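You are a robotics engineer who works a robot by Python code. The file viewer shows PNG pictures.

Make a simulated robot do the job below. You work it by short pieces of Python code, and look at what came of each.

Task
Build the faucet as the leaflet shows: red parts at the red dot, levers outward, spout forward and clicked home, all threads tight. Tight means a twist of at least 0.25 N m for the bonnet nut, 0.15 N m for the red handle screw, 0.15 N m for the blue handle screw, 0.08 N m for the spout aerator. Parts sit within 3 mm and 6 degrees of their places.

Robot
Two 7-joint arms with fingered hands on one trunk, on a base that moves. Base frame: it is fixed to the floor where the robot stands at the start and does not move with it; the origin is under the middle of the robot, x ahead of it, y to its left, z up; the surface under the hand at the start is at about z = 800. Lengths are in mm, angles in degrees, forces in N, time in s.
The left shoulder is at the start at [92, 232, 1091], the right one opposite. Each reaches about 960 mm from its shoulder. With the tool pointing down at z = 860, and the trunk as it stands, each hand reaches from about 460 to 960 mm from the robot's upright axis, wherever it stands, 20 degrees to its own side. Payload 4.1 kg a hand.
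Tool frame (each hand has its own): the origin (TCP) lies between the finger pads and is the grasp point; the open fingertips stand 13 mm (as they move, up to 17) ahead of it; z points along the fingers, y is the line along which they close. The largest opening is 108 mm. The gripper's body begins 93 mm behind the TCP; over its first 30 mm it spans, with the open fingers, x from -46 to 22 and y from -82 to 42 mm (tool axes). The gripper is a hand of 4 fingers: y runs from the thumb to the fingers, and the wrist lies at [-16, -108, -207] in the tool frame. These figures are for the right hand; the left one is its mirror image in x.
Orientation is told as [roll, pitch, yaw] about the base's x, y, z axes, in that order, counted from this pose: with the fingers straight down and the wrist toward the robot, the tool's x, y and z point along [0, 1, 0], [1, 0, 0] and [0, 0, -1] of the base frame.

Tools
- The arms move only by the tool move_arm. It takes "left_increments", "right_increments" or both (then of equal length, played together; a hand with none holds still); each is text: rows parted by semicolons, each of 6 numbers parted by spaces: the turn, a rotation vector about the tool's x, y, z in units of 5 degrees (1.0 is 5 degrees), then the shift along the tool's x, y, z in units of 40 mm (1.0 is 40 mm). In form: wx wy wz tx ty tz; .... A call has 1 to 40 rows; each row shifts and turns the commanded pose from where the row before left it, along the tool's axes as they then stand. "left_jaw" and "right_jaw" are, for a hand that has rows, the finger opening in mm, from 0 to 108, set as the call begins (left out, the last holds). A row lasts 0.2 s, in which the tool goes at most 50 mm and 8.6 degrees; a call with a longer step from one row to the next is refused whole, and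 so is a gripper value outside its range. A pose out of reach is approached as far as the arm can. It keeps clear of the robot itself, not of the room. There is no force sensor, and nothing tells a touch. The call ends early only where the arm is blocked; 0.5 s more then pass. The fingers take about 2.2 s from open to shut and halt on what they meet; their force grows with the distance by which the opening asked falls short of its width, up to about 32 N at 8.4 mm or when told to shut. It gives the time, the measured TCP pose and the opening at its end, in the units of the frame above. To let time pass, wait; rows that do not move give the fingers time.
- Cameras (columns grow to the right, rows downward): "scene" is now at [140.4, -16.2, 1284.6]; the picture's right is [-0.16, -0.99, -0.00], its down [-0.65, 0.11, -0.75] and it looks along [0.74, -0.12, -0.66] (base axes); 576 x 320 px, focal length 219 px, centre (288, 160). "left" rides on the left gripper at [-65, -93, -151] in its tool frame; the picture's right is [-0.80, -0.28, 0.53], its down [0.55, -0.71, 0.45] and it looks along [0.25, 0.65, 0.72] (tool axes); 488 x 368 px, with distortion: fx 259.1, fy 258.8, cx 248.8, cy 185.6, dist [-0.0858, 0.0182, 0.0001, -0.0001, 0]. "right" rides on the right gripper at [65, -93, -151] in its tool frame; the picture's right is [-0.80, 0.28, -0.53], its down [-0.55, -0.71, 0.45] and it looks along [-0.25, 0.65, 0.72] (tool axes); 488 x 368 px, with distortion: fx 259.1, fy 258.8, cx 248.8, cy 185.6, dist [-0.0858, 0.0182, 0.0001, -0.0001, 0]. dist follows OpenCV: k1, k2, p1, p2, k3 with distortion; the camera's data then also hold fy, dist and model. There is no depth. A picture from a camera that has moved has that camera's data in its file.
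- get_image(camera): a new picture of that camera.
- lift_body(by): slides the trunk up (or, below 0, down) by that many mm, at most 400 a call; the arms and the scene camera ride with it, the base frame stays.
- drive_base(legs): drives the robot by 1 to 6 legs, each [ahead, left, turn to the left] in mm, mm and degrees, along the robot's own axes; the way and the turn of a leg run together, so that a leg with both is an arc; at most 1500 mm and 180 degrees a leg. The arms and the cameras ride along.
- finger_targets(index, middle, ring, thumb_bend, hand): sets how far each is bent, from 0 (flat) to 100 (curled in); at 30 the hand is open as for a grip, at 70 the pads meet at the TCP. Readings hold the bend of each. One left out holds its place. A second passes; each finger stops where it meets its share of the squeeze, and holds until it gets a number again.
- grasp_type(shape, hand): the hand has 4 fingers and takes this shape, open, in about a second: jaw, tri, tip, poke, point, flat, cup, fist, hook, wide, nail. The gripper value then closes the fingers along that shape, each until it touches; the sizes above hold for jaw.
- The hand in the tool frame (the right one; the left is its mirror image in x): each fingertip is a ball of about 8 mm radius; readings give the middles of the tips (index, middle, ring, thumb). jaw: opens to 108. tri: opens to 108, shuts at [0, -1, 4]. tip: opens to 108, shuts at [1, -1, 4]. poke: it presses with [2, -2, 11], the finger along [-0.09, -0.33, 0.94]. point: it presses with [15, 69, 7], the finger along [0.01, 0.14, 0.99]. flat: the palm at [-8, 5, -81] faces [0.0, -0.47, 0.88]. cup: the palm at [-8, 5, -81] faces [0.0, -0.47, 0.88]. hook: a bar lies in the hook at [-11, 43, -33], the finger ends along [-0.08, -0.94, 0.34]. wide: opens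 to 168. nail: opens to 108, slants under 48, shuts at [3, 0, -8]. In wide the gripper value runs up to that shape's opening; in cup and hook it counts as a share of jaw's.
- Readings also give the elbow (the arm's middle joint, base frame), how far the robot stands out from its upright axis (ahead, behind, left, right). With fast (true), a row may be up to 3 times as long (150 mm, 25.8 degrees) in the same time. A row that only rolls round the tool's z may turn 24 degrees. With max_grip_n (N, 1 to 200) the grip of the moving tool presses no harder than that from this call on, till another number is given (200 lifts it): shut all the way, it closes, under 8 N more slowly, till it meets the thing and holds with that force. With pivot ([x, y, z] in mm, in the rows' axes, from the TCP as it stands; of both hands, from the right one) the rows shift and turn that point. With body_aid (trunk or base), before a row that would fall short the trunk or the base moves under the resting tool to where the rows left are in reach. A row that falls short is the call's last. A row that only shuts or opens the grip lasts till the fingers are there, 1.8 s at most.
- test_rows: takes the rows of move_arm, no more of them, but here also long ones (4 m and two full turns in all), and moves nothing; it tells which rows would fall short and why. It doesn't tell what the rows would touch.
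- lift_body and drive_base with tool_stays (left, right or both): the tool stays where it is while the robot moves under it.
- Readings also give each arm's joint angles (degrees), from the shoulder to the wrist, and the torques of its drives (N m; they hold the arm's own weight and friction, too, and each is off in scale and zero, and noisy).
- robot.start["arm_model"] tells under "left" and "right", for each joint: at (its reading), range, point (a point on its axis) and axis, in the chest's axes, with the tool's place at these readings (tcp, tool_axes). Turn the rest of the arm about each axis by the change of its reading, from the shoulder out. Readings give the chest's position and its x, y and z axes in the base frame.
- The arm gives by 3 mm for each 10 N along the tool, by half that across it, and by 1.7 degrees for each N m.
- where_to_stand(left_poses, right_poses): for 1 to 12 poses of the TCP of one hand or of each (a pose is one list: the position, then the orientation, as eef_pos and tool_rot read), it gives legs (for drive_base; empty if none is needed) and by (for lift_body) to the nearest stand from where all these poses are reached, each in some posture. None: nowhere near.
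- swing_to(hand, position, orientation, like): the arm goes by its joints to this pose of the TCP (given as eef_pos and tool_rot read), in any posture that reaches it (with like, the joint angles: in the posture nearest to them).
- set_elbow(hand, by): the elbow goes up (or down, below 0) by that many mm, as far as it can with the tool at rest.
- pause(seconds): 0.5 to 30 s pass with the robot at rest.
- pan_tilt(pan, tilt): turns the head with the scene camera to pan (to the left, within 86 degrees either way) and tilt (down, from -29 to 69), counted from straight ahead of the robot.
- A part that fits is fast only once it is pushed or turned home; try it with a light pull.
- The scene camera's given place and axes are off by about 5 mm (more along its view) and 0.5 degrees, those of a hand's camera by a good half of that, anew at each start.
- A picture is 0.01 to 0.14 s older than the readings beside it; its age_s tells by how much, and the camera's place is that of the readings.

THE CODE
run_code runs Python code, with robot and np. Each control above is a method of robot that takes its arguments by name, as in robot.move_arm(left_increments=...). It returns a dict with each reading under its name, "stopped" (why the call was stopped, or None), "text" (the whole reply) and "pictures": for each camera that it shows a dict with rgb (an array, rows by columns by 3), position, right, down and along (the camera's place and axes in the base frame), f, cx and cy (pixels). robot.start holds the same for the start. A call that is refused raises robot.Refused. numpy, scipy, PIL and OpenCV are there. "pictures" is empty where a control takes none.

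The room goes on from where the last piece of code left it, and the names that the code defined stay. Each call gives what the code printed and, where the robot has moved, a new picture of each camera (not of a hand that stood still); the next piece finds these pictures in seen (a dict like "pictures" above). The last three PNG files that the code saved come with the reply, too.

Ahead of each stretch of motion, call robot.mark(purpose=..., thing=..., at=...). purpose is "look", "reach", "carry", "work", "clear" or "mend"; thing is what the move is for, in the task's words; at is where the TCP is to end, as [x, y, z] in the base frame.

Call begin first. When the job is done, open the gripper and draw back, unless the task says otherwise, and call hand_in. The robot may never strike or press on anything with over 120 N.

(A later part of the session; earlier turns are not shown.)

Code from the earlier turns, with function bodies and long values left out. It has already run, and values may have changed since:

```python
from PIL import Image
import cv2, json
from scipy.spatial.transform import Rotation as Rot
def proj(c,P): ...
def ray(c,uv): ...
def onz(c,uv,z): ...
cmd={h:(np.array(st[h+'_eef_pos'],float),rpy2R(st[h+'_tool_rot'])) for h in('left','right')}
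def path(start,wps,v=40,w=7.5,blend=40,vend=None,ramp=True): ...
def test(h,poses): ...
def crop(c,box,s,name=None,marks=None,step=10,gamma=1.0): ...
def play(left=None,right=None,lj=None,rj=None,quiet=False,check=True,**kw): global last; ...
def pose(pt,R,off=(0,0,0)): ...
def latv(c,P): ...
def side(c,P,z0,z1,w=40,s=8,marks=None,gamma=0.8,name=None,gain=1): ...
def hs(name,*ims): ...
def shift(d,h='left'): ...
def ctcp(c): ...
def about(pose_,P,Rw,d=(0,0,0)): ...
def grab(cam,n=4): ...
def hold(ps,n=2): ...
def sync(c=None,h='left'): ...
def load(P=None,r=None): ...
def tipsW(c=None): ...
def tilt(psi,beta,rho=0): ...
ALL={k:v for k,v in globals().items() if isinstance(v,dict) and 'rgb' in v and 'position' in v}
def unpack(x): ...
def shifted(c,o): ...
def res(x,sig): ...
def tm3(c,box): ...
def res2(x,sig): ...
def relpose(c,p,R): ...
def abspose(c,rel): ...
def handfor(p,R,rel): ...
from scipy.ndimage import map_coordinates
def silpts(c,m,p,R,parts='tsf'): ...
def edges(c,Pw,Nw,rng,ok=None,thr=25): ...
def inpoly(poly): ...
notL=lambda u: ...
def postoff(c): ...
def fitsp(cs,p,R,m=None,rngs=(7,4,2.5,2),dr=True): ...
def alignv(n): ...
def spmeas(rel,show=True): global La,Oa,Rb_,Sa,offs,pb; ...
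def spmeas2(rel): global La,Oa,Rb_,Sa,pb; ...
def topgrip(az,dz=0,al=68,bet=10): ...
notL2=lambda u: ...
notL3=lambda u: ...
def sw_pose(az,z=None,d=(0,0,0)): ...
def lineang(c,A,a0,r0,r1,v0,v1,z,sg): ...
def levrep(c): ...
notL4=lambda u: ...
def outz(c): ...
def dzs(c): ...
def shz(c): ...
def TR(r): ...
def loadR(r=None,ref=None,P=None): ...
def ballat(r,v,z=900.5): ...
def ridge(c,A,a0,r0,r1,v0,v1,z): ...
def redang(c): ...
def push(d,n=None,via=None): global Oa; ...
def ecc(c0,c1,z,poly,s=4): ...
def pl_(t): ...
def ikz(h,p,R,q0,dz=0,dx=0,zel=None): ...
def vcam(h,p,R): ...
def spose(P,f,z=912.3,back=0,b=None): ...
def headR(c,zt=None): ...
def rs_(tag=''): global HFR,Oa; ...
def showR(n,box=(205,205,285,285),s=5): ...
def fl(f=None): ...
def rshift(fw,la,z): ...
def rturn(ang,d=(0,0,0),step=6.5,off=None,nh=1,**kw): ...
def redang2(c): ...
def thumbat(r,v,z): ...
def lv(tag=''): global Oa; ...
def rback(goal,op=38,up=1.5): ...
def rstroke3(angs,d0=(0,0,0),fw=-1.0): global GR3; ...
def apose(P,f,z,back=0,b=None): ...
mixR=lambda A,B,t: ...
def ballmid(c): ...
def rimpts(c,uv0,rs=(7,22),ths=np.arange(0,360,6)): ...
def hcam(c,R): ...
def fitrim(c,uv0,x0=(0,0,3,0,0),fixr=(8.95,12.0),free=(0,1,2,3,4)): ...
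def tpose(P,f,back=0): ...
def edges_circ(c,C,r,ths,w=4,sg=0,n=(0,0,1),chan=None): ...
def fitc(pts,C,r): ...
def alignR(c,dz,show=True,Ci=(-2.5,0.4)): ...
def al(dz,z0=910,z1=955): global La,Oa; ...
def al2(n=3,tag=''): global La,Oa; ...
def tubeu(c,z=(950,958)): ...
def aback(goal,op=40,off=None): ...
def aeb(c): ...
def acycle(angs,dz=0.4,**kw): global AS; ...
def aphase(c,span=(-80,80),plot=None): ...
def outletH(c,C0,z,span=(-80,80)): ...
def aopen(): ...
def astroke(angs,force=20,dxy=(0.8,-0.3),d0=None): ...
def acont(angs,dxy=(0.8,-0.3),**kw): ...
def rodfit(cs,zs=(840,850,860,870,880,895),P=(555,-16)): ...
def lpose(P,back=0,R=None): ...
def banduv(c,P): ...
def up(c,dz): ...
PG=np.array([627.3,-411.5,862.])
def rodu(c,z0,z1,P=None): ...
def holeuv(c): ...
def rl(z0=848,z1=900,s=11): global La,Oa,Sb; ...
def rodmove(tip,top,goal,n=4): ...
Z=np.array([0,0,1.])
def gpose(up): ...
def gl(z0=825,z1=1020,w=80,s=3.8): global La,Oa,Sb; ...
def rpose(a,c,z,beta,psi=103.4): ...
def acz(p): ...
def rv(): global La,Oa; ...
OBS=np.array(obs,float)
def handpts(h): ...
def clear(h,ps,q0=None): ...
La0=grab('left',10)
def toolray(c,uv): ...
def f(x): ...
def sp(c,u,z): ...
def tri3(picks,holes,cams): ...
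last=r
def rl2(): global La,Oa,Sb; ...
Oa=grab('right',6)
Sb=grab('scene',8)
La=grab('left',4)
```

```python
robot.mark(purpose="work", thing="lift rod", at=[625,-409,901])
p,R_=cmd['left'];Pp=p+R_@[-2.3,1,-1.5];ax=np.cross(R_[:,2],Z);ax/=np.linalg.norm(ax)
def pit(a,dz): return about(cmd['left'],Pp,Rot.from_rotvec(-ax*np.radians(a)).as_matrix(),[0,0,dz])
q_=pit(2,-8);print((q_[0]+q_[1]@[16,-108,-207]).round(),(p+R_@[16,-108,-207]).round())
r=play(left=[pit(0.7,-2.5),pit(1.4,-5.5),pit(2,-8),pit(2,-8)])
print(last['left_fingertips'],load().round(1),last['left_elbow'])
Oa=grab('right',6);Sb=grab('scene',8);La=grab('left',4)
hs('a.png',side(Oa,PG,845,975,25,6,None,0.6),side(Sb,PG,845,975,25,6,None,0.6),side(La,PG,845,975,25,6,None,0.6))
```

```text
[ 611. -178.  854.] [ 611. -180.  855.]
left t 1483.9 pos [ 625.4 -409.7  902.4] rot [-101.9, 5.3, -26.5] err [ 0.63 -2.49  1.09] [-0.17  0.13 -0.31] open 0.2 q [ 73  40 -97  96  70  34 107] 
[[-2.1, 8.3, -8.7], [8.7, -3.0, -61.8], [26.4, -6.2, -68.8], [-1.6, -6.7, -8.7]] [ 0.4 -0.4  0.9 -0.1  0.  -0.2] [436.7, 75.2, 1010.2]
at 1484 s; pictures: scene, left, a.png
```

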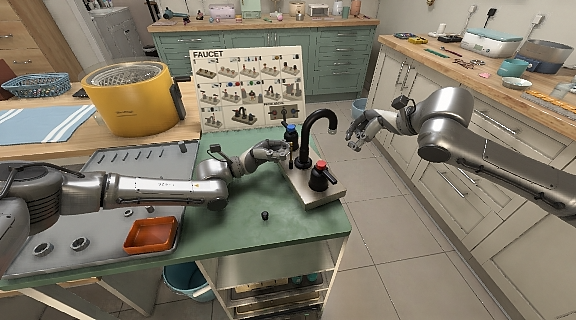

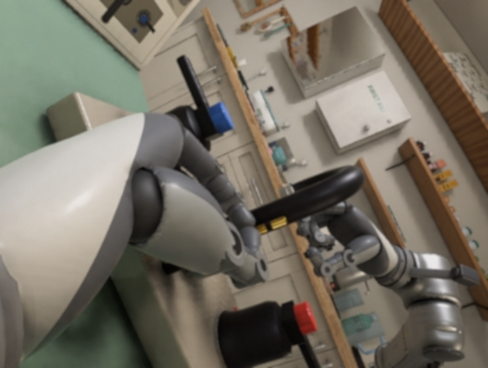

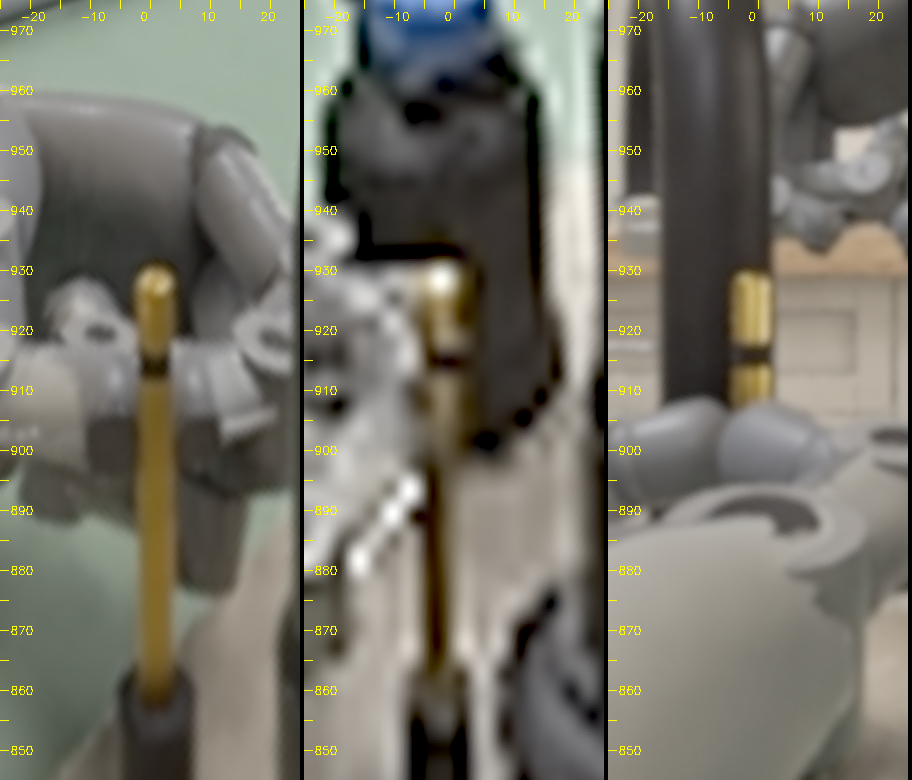

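```python
import os
print(os.listdir('.'))
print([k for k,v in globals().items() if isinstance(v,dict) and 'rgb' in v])
print(type(ALL[0]))
```

```text
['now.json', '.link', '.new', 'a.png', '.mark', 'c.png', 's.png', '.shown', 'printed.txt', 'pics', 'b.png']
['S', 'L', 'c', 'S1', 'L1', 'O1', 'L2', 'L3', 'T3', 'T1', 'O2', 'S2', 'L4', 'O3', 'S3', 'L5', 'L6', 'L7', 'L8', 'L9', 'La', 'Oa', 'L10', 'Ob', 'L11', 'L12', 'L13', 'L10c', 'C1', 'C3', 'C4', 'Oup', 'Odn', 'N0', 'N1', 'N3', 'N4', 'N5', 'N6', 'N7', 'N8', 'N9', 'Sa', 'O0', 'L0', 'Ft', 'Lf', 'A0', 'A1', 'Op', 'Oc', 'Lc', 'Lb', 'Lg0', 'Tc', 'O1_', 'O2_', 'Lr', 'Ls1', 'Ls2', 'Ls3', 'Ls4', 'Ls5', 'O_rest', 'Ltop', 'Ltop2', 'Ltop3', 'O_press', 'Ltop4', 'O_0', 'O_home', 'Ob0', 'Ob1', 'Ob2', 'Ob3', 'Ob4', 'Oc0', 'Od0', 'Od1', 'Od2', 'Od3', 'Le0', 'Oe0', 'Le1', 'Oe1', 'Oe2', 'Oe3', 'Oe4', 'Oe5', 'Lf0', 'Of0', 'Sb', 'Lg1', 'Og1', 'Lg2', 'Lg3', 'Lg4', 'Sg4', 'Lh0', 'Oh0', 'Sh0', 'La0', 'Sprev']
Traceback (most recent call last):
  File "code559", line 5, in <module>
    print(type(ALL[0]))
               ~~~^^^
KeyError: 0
at 1484 s; pictures: none, as the robot has not moved
```

```python
b0=onz(Sb,(245,129),803.5);print(b0)
v=ray(Sb,(245,115));Cp=np.array(Sb['position']);PP=Cp+v*((b0[0]+12-Cp[0])/v[0]);print(PP)
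cands=[]
pics={k:v for k,v in globals().items() if isinstance(v,dict) and 'rgb' in v and 'position' in v}
for k,v in ALL.items():
    if isinstance(v,dict) and 'rgb' in v: pics['ALL'+str(k)]=v
for k,c_ in pics.items():
    try:
        d=(PP-np.array(c_['position']))@np.array(c_['along']);uv=proj(c_,PP);h_,w_=np.asarray(c_['rgb']).shape[:2]
        if d>0 and 30<uv[0]<w_-30 and 30<uv[1]<h_-30: cands.append((round(d),k,uv.round()))
    except Exception as e: pass
cands.sort(key=lambda x:x[0]);print(cands[:24])
ims=[]
for d,k,uv in cands[:12]:
    c_=pics[k];U,Zz=np.meshgrid(np.arange(-75,75,0.4),np.arange(55,-55,-0.4));W=PP+U[...,None]*np.array([0,-1,0])+Zz[...,None]*np.array([0.2,0,0.98])
    uvv=proj(c_,W).astype(np.float32)-0.5;im=cv2.remap(np.asarray(c_['rgb'],np.float32),uvv[...,0],uvv[...,1],cv2.INTER_CUBIC).clip(0,255).astype(np.uint8).copy();cv2.putText(im,k,(5,15),0,0.5,(255,0,0),1);ims.append(im)
Image.fromarray(np.vstack([np.hstack(ims[i:i+4]) for i in range(0,12,4)])).save('a.png')
```

```text
[ 917.24 -271.38  803.5 ]
[ 929.24 -278.6   859.72]
[(374, 'Lf', array([201., 113.])), (374, 'ALLc', array([201., 113.])), (374, 'ALLLf', array([201., 113.])), (396, 'L4', array([ 62., 119.])), (396, 'ALLL4', array([ 62., 119.])), (404, 'L5', array([ 68., 121.])), (404, 'ALLL5', array([ 68., 121.])), (409, 'Oe1', array([386.,  49.])), (416, 'Ltop2', array([ 77., 264.])), (416, 'Oe5', array([366.,  37.])), (420, 'L6', array([ 76., 122.])), (420, 'ALLL6', array([ 76., 122.])), (424, 'Ltop4', array([ 83., 280.])), (436, 'L', array([411.,  69.])), (436, 'ALLL', array([411.,  69.])), (453, 'L3', array([ 94., 163.])), (453, 'ALLL3', array([ 94., 163.])), (487, 'Og1', array([123., 103.])), (487, 'Oh0', array([122., 104.])), (490, 'Oc0', array([ 85., 196.])), (496, 'Oa', array([126.,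 103.])), (508, 'Ltop3', array([166., 163.])), (513, 'Oe0', array([366., 125.])), (524, 'Ob3', array([320.,  57.]))]
at 1484 s; pictures: a.png
```

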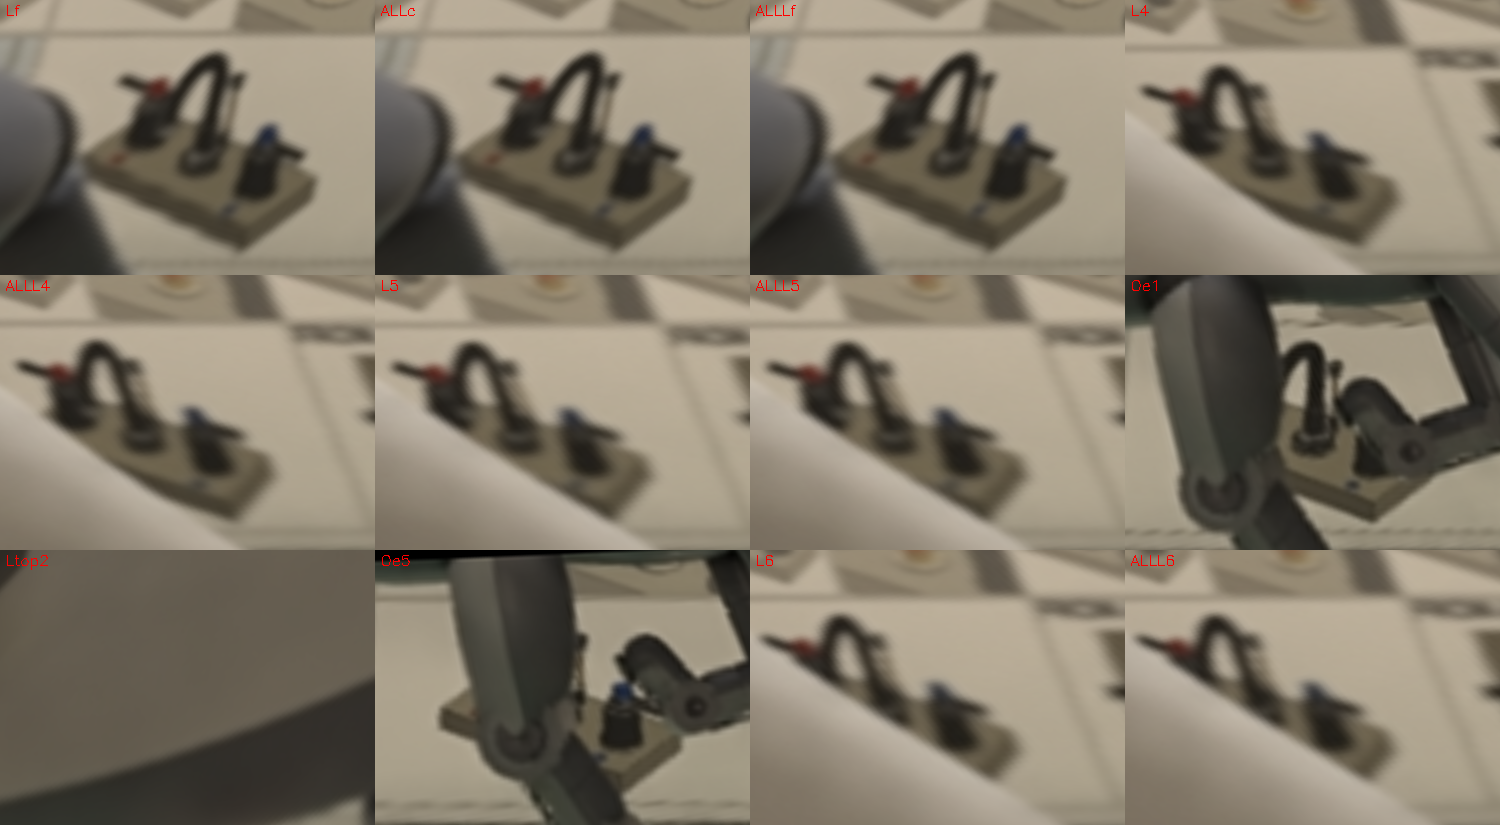

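```python
def rodtop(c,z0=905,z1=945):
    e,d=latv(c,PG);g=np.asarray(c['rgb'],np.float32);k=(0.5*(g[...,0]+g[...,1])-g[...,2])/(g.sum(2)+30);zs=np.arange(z0,z1,0.1)
    u0=np.polyval(rodu(c,915,925),58);pr=[]
    for u in (-1,0,1):
        uv=proj(c,np.c_[np.tile(PG[:2]+e[:2]*(u0+u),(len(zs),1)),zs]);pr.append(map_coordinates(g.sum(2),[uv[:,1]-.5,uv[:,0]-.5],order=3))
    pr=np.mean(pr,0);m=(zs>905)&(zs<925);return zs[m][pr[m].argmin()].round(1)
print('band',rodtop(Oa),holeuv(Oa))
robot.mark(purpose="work", thing="lift rod", at=[625,-409,897])
p,R_=cmd['left'];Pp=p+R_@[-2.3,1,-1.5]
r=play(left=[pit(0.5,-2),pit(1,-4),pit(1,-4)])
print(last['left_fingertips'],load().round(1),last['left_elbow'])
Oa=grab('right',6);Sb=grab('scene',8);La=grab('left',4);print('band',rodtop(Oa),holeuv(Oa))
hs('a.png',side(Oa,PG,845,975,25,6,None,0.6),side(Sb,PG,845,975,25,6,None,0.6),side(La,PG,845,975,25,6,None,0.6))
```

```text
band 913.5 (np.float64(-0.6736905833015367), np.float64(858.6201125824422))
left t 1484.6 pos [ 625.8 -409.5  898.1] rot [-100.8, 5.4, -26.5] err [ 1.01 -2.32  0.83] [-0.05  0.16 -0.41] open 0.2 q [ 73  40 -97  96  70  34 107] 
[[-2.1, 8.3, -8.7], [8.7, -3.0, -61.8], [26.4, -6.2, -68.8], [-1.6, -6.7, -8.7]] [-0.9  0.7 -1.8 -0.1  0.1  0.4] [437.5, 76.7, 1009.8]
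band 912.1 (np.float64(-0.2906061403445064), np.float64(858.3292769792907))
at 1485 s; pictures: scene, left, a.png
```

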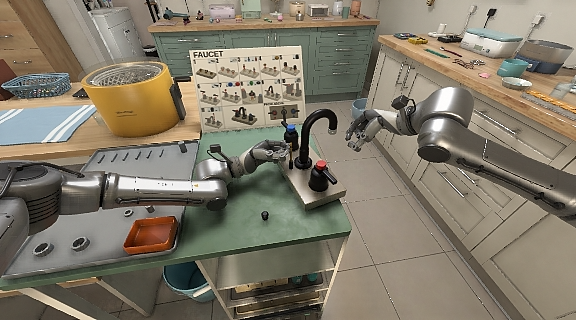

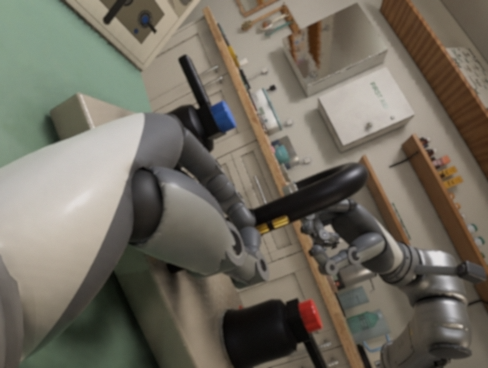

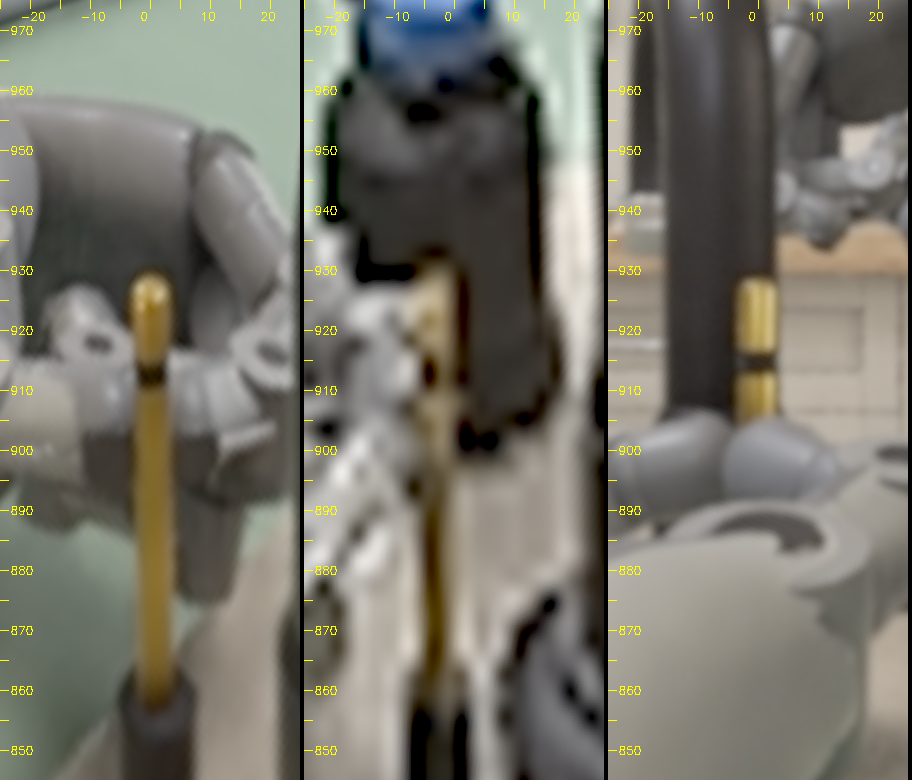

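```python
PK=onz(La0,(331,167),816);print(PK)
ims=[side(La0,PK,795,830,20,16,None,0.5),side(Sb,PK,795,830,20,16,None,0.5)]
for k in ('Lg1','Lg2','Lg3','Lg4','Lh0','Lf0'):
    c_=globals()[k];uv=proj(c_,PK);print(k,uv.round(),np.linalg.norm(PK-c_['position']).round(),(np.array(c_['position'])-PK).round())
hs('a.png',*ims)
Image.fromarray(crop(La0,(305,140,365,200),14,step=5,gamma=0.5)).save('b.png')
print(np.array(La0['position'])-PK)
```

```text
[ 483.95 -315.12  816.  ]
Lg1 [330. 271.] 523.0 [ 61. 492. 168.]
Lg2 [325. 264.] 489.0 [ 43. 461. 158.]
Lg3 [326. 265.] 491.0 [ 44. 463. 158.]
Lg4 [305. 277.] 507.0 [ 42. 462. 203.]
Lh0 [176. 591.] 299.0 [116.  37. 273.]
Lf0 [689. 221.] 294.0 [218. 116. 159.]
[-29.17  91.6  133.73]
at 1485 s; pictures: a.png, b.png
```

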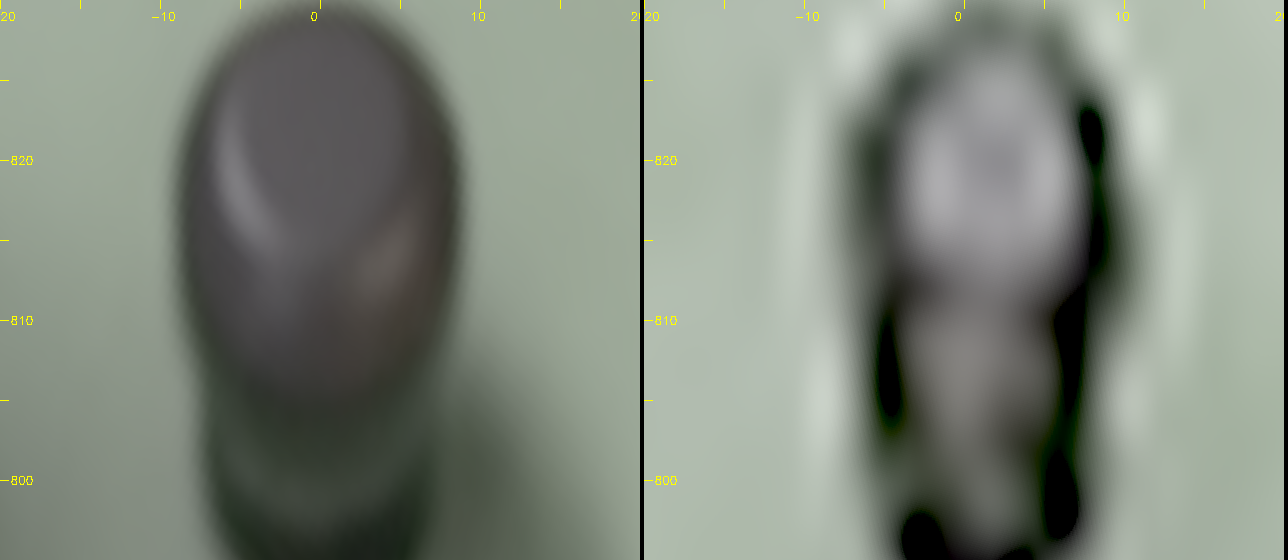

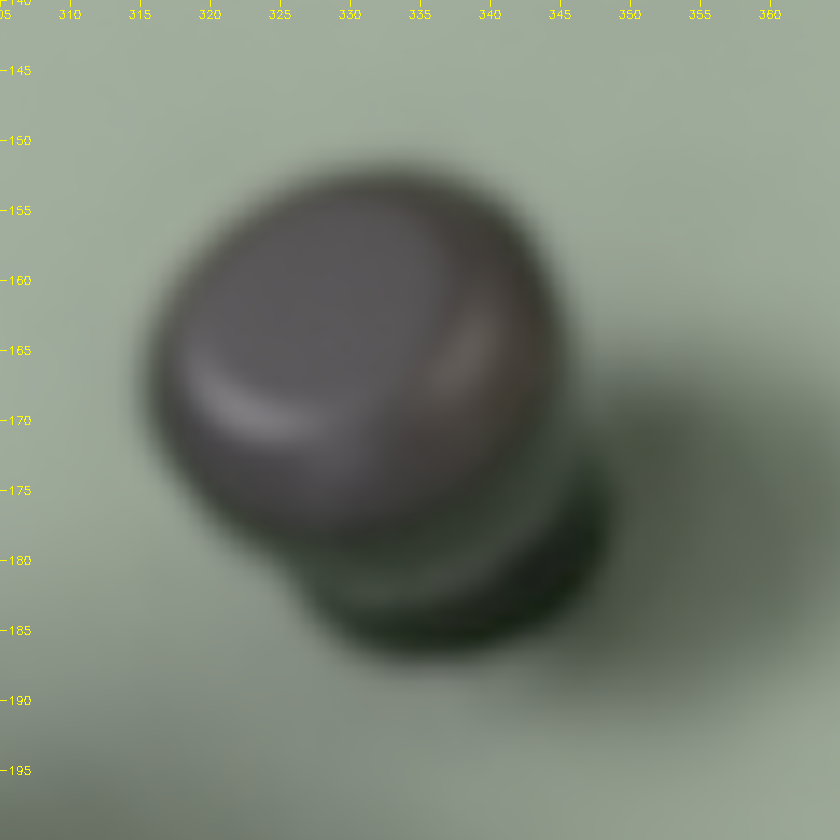

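```python
b_=onz(La0,(339.5,186.3),802);d_=(b_-La0['position']);d_[2]=0;d_/=np.linalg.norm(d_);PK=b_+7*d_;print(PK)
c2=[]
for k,c_ in pics.items():
    try:
        v=np.array(c_['position'])-PK;uv=proj(c_,PK+[0,0,8]);h_,w_=np.asarray(c_['rgb']).shape[:2]
        if -v@np.array(c_['along'])>0 and 15<uv[0]<w_-15 and 15<uv[1]<h_-15: c2.append((round(np.linalg.norm(v)),round(np.degrees(np.arcsin(v[2]/np.linalg.norm(v)))),k))
    except Exception as e: pass
c2.sort();print(c2[:30])
ims=[side(La0,PK,788,835,16,10,None,0.5)]+[side(pics[k],PK,788,835,16,10,None,0.5) for k in('Lg2','Lg3','Lg1','Lg4')]
hs('a.png',*ims)
```

```text
[ 485.64 -315.26  802.  ]
[(177, 57, 'La0'), (177, 57, 'c'), (181, 71, 'Oe3'), (182, 71, 'Oe4'), (187, 71, 'Oe2'), (207, 73, 'Oe5'), (220, 74, 'Oe1'), (254, 58, 'ALLL2'), (254, 58, 'L2'), (325, 41, 'ALLLg0'), (325, 41, 'Lg0'), (350, 44, 'Od1'), (350, 44, 'Od2'), (354, 43, 'Od0'), (369, 45, 'Ob3'), (369, 45, 'Od3'), (371, 44, 'Ob1'), (371, 44, 'Ob2'), (376, 43, 'Ob4'), (382, 42, 'Ob0'), (494, 20, 'Lg2'), (496, 20, 'Lg3'), (513, 25, 'Lg4'), (520, 15, 'ALLN0'), (520, 15, 'ALLN1'), (520, 15, 'ALLN3'), (520, 15, 'ALLN4'), (520, 15, 'ALLN5'), (520, 15, 'ALLN6'), (520, 15, 'ALLN7')]
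at 1485 s; pictures: a.png
```

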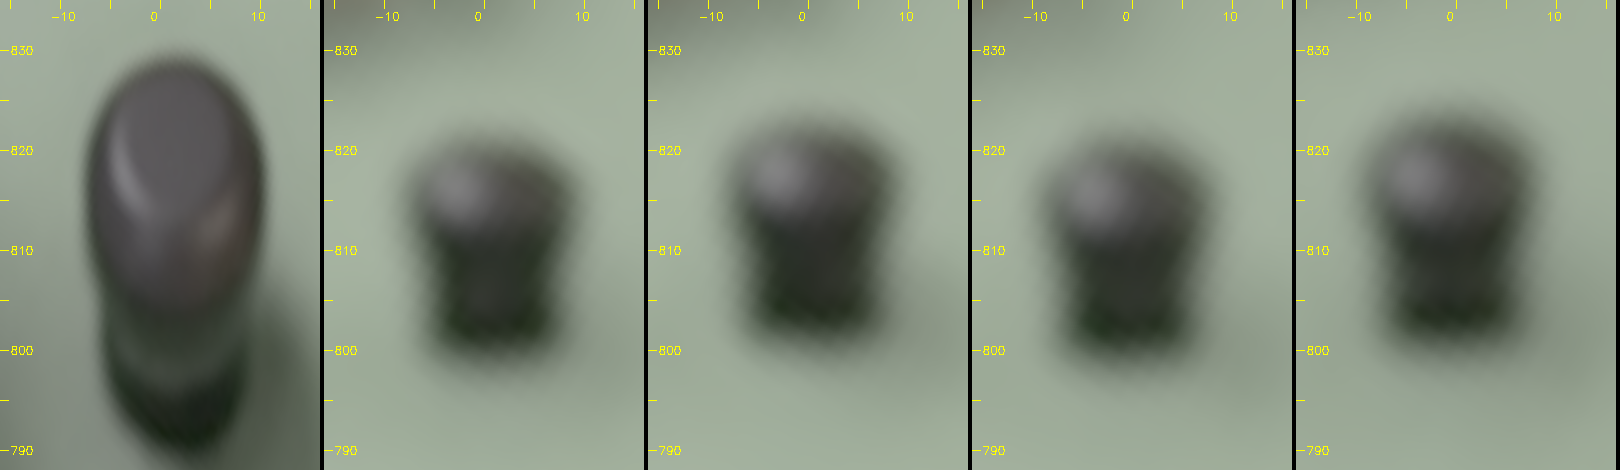

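```python
PK=np.array([484.4,-315.7,802.]);RK=tilt(-75,0)
OBS=np.r_[OBS,[(627.3,-411.5,z,2.5) for z in range(862,929,3)]]
p,R_=cmd['left'];bk=-R_[:,2].copy();bk[2]=0;bk/=np.linalg.norm(bk)
wl=[(p+bk*35+[0,0,8],R_),(np.array([580.,-335,915]),mixR(R_,RK,0.45)),(PK+[0,0,75],mixR(R_,RK,0.93)),(PK+[0,0,48],RK)]
PLs=path(cmd['left'],wl,v=30,w=7.5,blend=30)
print(len(PLs),clear('left',PLs));_=test('left',PLs)
q=last['left_joint angles']
for ps_ in PLs[::3]+[PLs[-1]]:
    o=ikz('left',*ps_,q);q=o[0];print(ps_[0].round(),(ps_[0]+ps_[1]@[16,-108,-207]).round(),o[0].round(),o[1:])
robot.mark(purpose="clear", thing="lift rod", at=list(wl[0][0].round()))
r=play(left=[cmd['left']]*3,lj=20)
Oa=grab('right',6);print(rodtop(Oa),last['left_fingertips'])
hs('a.png',side(Oa,PG,845,975,25,6,None,0.6))
```

```text
19 [(10, 0), (26, 0), (36, 0), (39, 0), (40, 2), (41, 2), (43, 2), (46, 2), (51, 4), (53, 4), (57, 4), (64, 5), (71, 5), (78, 6), (87, 6), (96, 4), (98, 5), (96, 5), (93, 5)]
every row is in reach
left fingertips at the last pose, as now bent (base frame): [[483.0, -325.0, 858.0], [492.0, -312.0, 911.0], [508.0, -304.0, 918.0], [480.0, -311.0, 858.0]]
[ 629. -399.  899.] [ 616. -169.  855.] [ 73.  40. -97.  94.  68.  35. 109.] (array([ 438.,   80., 1012.]), np.float64(0.0), 50)
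[ 625. -366.  908.] [ 635. -132.  891.] [  78.   45. -104.   94.   57.   38.  113.] (array([ 437.,   96., 1055.]), np.float64(0.0), 43)
[ 600. -348.  912.] [ 637. -121.  951.] [  86.   48. -110.   96.   43.   36.  112.] (array([ 434.,  104., 1109.]), np.float64(0.0), 37)
[ 572. -333.  911.] [ 619. -126. 1008.] [  94.   52. -115.  100.   29.   31.  111.] (array([ 424.,  109., 1160.]), np.float64(0.0), 32)
[ 534. -326.  897.] [ 573. -150. 1046.] [ 102.   53. -120.  108.   15.   21.  109.] (array([ 414.,  105., 1205.]), np.float64(0.0), 27)
[ 496. -318.  882.] [ 509. -182. 1071.] [ 113.   51. -128.  118.    3.    8.  109.] (array([ 404.,   79., 1261.]), np.float64(0.0), 19)
[ 484. -316.  850.] [ 472. -207. 1057.] [ 117.   45. -133.  122.   -1.   -3.  106.] (array([ 409.,   38., 1281.]), np.float64(0.0), 14)
[ 484. -316.  850.] [ 472. -207. 1057.] [ 117.   45. -133.  122.    0.   -3.  105.] (array([ 409.,   38., 1281.]), np.float64(0.0), 14)
left t 1486.1 pos [ 624.7 -409.4  896.6] rot [-100.8, 5.5, -26.4] err [-0.09 -2.22 -0.67] [-0.01  0.25 -0.31] open 20.2 q [ 73  40 -97  96  70  34 107] 
912.4 [[-1.1, 17.8, -8.3], [8.1, -4.1, -52.2], [26.9, -7.8, -59.7], [-0.6, -18.5, -9.0]]
at 1486 s; pictures: scene, left, a.png
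```

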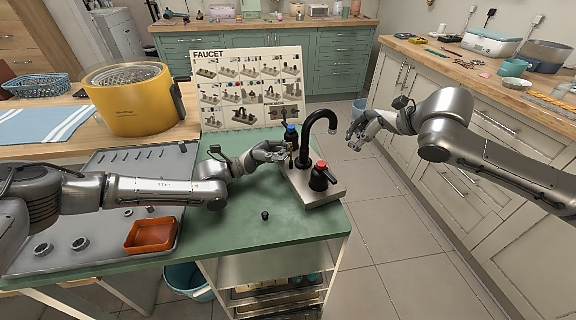

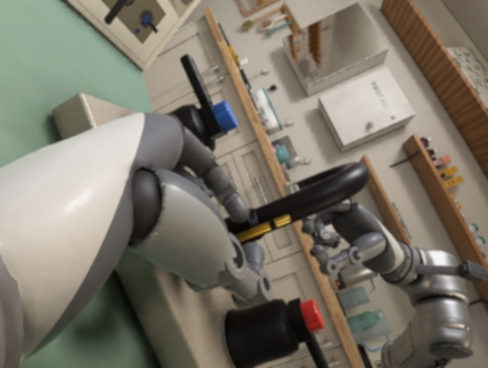

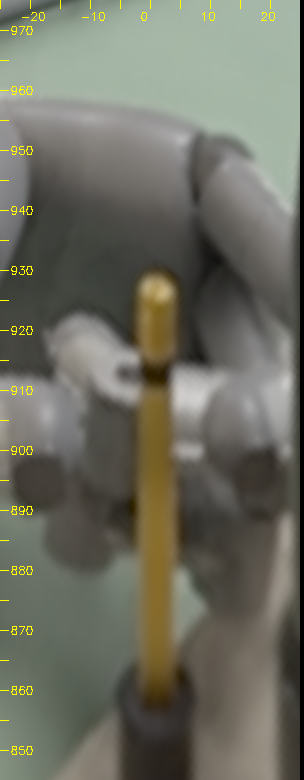

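```python
robot.mark(purpose="reach", thing="knob", at=list((PK+[0,0,48]).round()))
r=play(left=PLs)
r=robot.grasp_type(shape='tri',hand='left');last=r
print(load().round(1),last['left_elbow'],last['left_fingertips'])
La=grab('left',10);Oa=grab('right',10);Sb=grab('scene',10)
hs('a.png',side(La,PK,788,835,16,10,None,0.5),side(Sb,PK,788,835,16,10,None,0.5),side(Oa,PG,845,945,25,6,None,0.6),side(Sb,PG,845,945,25,6,None,0.6))
print(latv(La,PK),latv(Sb,PK),np.array(La['position'])-PK)
```

```text
left t 1490.3 pos [ 483.7 -315.7  849.2] rot [-0.1, -0.3, -74.9] err [-0.7  0.  -0.8] [-0.32  0.02  0.1 ] open 20.4 q [ 116   47 -132  125   10   -6   94] 
[ 0.2 -0.2 -0.7 -0.   0.1 -0. ] [407.3, 45.6, 1279.5] [[-9.1, 61.3, 4.3], [10.6, 57.6, 5.6], [26.9, -7.8, -59.7], [7.4, -59.6, 1.6]]
(array([-0.64, -0.77,  0.  ]), array([ 0.77, -0.64,  0.  ])) (array([ 0.01, -1.  ,  0.  ]), array([1.  , 0.01, 0.  ])) [-86.87  72.09 195.63]
at 1491 s; pictures: scene, left, a.png
```

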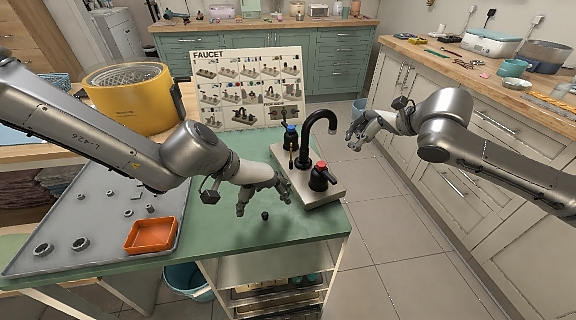

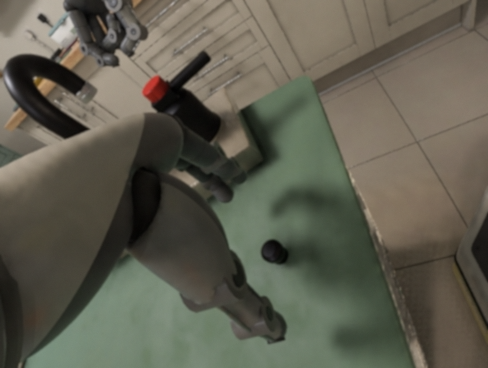

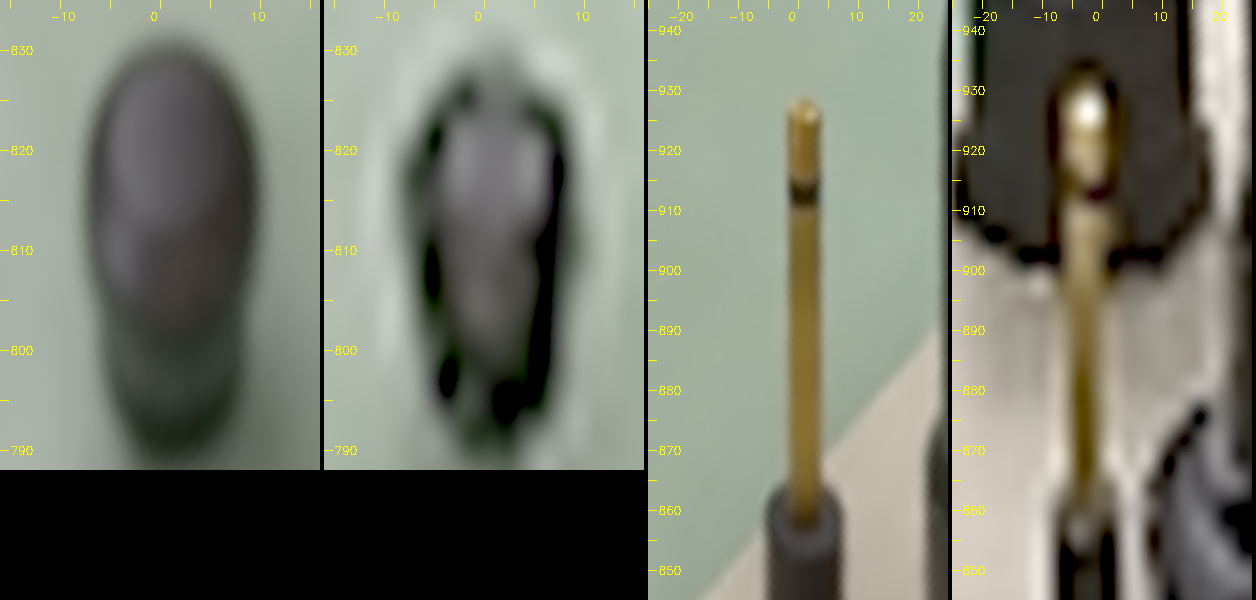

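```python
PK=np.array([483.6,-316.6,802.])
sync(La)
robot.mark(purpose="reach", thing="knob", at=[483,-316,816])
tg=pose(np.r_[PK[:2],817],RK,(0.7,0.8,0))
r=play(left=hold(path(cmd['left'],[tg],v=7,w=5),2),lj=26)
print(load().round(1),last['left_fingertips'])
La=grab('left',10);Sb=grab('scene',10)
T=tipsW(La)[[0,1,3]];print((T-PK).round(1))
hs('a.png',side(La,PK,785,840,25,12,[(T,(0,255,255))],0.5),side(Sb,PK,785,840,25,12,[(T,(0,255,255))],0.5))
```

```text
left t 1493.3 pos [ 484.  -316.4  817.6] rot [-0.1, -0.3, -74.9] err [ 1.28 -0.39  0.6 ] [-0.32  0.02  0.1 ] open 26.6 q [ 111   45 -131  124    8   -9   93] 
[ 0.3  1.1  1.8 -0.   0.1  0. ] [[-9.9, 19.0, 4.3], [9.7, 20.1, 3.9], [26.9, -7.8, -59.7], [1.6, -21.1, 2.8]]
[[ -5.5 -20.   11.7]
 [ 13.7 -16.   12.1]
 [ -4.7  21.7  13.1]]
at 1493 s; pictures: scene, left, a.png
```

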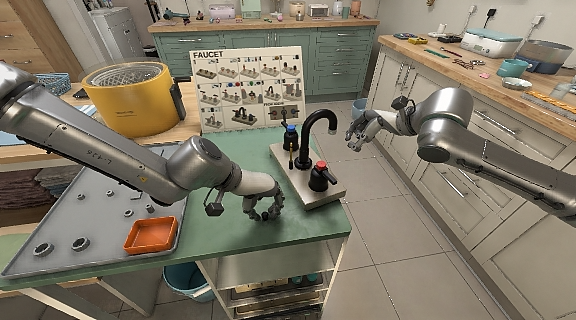

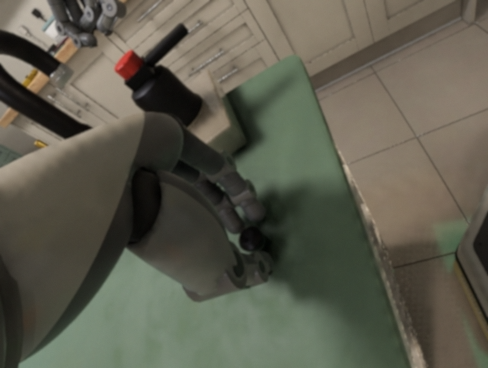

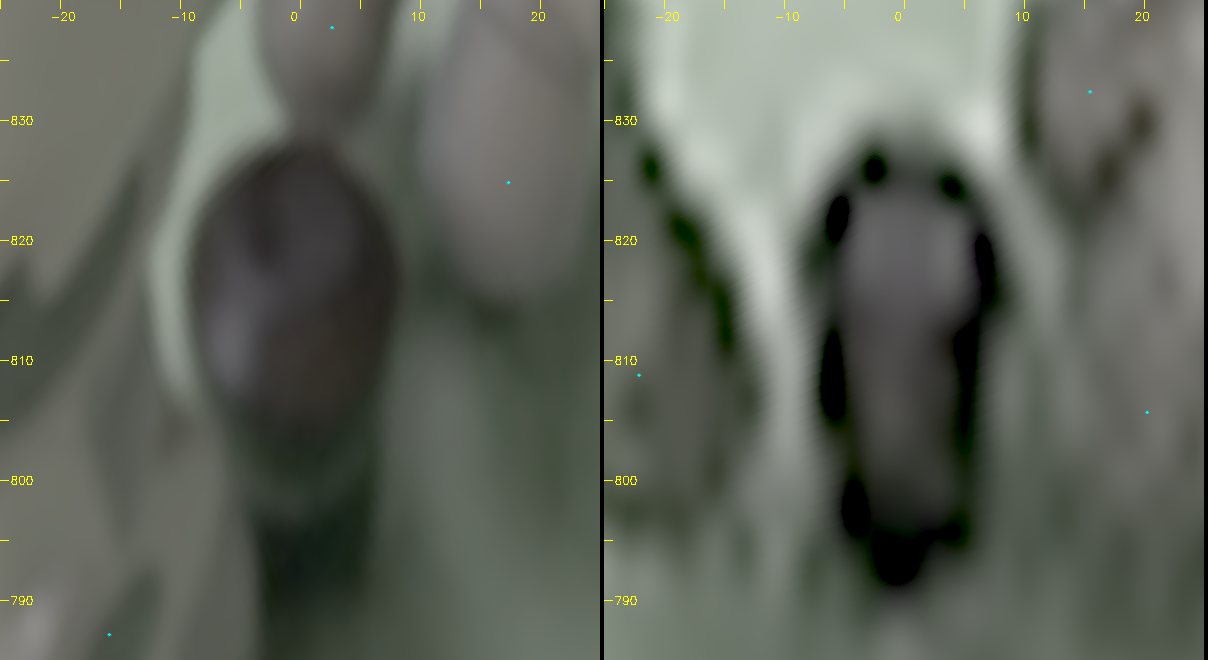

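```python
robot.mark(purpose="reach", thing="knob", at=[483,-316,814])
r=play(left=[shift([0,0,-1.8]),shift([0,0,-3])],quiet=True)
r=play(left=[cmd['left']]*7,lj=0,max_grip_n=6)
print(load().round(1),last['left_fingertips'])
La=grab('left',10);Sb=grab('scene',10);Lk0=La
T=tipsW(La)[[0,1,3]];print((T-PK).round(1))
hs('a.png',side(La,PK,785,840,25,12,[(T,(0,255,255))],0.5),side(Sb,PK,785,840,25,12,[(T,(0,255,255))],0.5))
```

```text
left t 1496.7 pos [ 484.3 -315.8  815.8] rot [-0.1, -0.3, -74.9] err [1.58 0.21 1.8 ] [-0.32  0.02  0.1 ] open 12.2 q [ 111   46 -131  124    8   -9   93] 
[ 0.4  0.8  1.3  0.   0.1 -0. ] [[-10.1, 12.6, 4.5], [10.6, 13.5, 4.0], [26.4, -4.0, -71.6], [0.1, -15.4, 2.7]]
[[ -7.2 -12.8   8. ]
 [ 13.1  -8.3   8.5]
 [ -4.5  16.9   9.7]]
at 1497 s; pictures: scene, left, a.png
```

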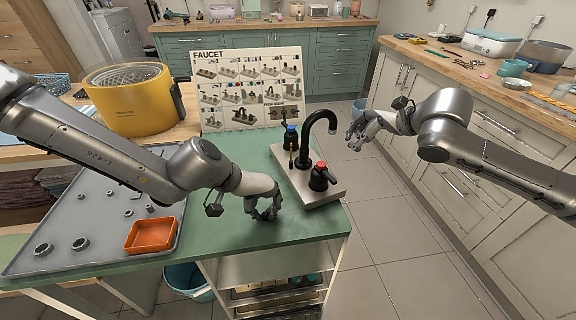

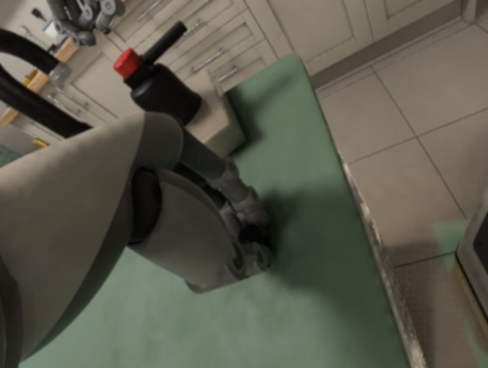

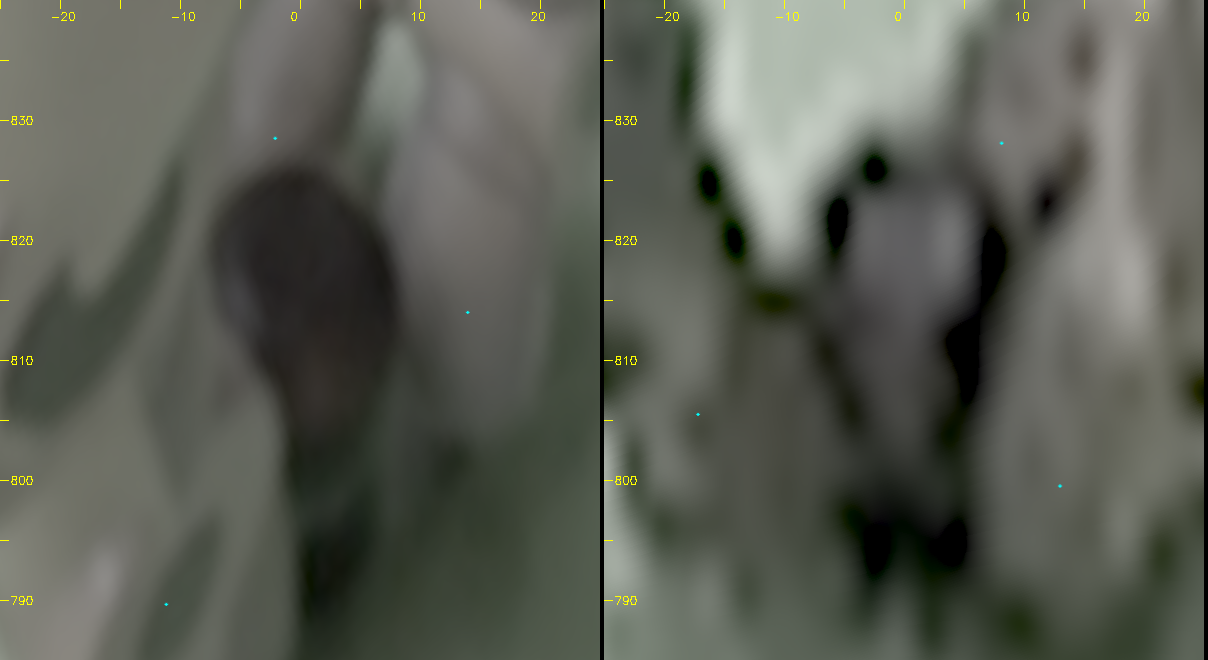

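```python
pk_,Rk_=ctcp(Lk0);print('knob base in tool',(Rk_.T@(PK-pk_)).round(1))
KB=np.array([0.8,0.7,13.0]);PT_=np.array([627.3,-411.5,928.7]);RKI=tilt(0,0)
PK0=pose(PT_+[0,0,14],RKI,KB)
p,R_=cmd['left']
wl=[(p+[0,0,35],R_),(np.array([560.,-345,940]),mixR(R_,RKI,0.55)),(np.array([612.,-392,975]),mixR(R_,RKI,0.97)),PK0]
PLs=[shift([0,0,0])]*1+path(cmd['left'],wl,v=28,w=7,blend=30)
print(len(PLs),clear('left',PLs));_=test('left',PLs)
q=last['left_joint angles']
for ps_ in PLs[::3]+[PLs[-1]]:
    o=ikz('left',*ps_,q);q=o[0];print(ps_[0].round(),(ps_[0]+ps_[1]@[16,-108,-207]).round(),o[0].round(),o[1:])
print(Oa['position'],PK0[0]+RKI@[-65,-93,-151])
```

```text
knob base in tool [ 0.2  2.1 12.5]
16 [(87, 5), (88, 5), (91, 5), (90, 4), (82, 4), (78, 6), (68, 5), (60, 4), (53, 4), (50, 4), (45, 2), (43, 2), (42, 4), (34, 2), (23, 2), (16, 0)]
every row is in reach
left fingertips at the last pose, as now bent (base frame): [[639.0, -422.0, 952.0], [640.0, -402.0, 952.0], [623.0, -385.0, 1027.0], [612.0, -412.0, 953.0]]
[ 483. -316.  814.] [ 470. -208. 1021.] [ 110.   45. -130.  124.   11.  -10.   90.] (array([ 427.,   46., 1242.]), np.float64(0.0), 17)
[ 492. -320.  860.] [ 470. -213. 1067.] [ 117.   46. -131.  127.   20.  -10.   89.] (array([ 407.,   41., 1285.]), np.float64(0.0), 16)
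[ 531. -334.  906.] [ 473. -242. 1113.] [ 123.   45. -126.  127.   40.  -23.   94.] (array([ 394.,   22., 1316.]), np.float64(0.0), 17)
[ 568. -353.  945.] [ 481. -287. 1152.] [ 126.   41. -119.  124.   59.  -38.   99.] (array([ 391.,   -8., 1331.]), np.float64(0.0), 20)
[ 602. -383.  968.] [ 498. -352. 1175.] [ 126.   34. -112.  114.   74.  -53.  107.] (array([ 398.,  -62., 1330.]), np.float64(0.0), 30)
[ 627. -412.  956.] [ 519. -396. 1163.] [ 123.   27. -108.  105.   77.  -59.  109.] (array([ 416.,  -99., 1303.]), np.float64(0.0), 39)
[ 627. -412.  956.] [ 519. -396. 1163.] [ 121.   28. -106.  105.   76.  -62.  109.] (array([ 422.,  -93., 1293.]), np.float64(0.0), 39)
[ 502.13 -590.56 1085.29] [ 533.6 -477.3 1106.7]
at 1497 s; pictures: scene
```

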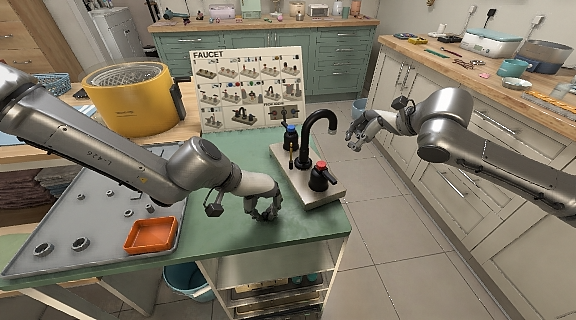

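```python
robot.mark(purpose="carry", thing="knob", at=list(PK0[0].round()))
r=play(left=PLs,lj=0,max_grip_n=10)
print(load().round(1),last['left_fingertips'],last['left_elbow'])
def kv(z0=900,z1=975,s=10):
    global La,Oa,Sb
    La=grab('left',10);Oa=grab('right',10);Sb=grab('scene',10)
    p,R_=ctcp(La);K=p+np.array([[0.6,1.0,z] for z in(13,8,3,-2,-5.5)])@R_.T;T=tipsW(La)[[0,1,3]]
    m=[(K,(255,0,0)),(T,(0,255,255))]
    hs('a.png',side(Oa,PT_,z0,z1,25,s,m,0.55),side(Sb,PT_,z0,z1,25,s,m,0.55),side(La,PT_,z0,z1,25,s,m,0.55));print('knob base',(K[0]-PT_).round(1))
kv()
hs('b.png',crop(Lk0,(225,205,285,275),10,step=10,gamma=0.5),crop(La,(225,205,285,275),10,step=10,gamma=0.5))
```

```text
left t 1500.4 pos [ 628.9 -412.6  956.5] rot [0.0, 0.0, -0.4] err [ 2.3 -0.3  0.8] [ 0.   0.  -0.4] open 11.9 q [ 136   21 -124  106   85  -42  112] 
[-1.4  0.1  1.1 -0.  -0.   0. ] [[-8.7, 11.7, 3.8], [10.6, 13.5, 4.0], [26.4, -4.0, -71.6], [-0.7, -13.9, 2.8]] [362.0, -156.0, 1356.4]
knob base [ 0.8 -0.6 13.7]
at 1500 s; pictures: scene, left, a.png, b.png
```

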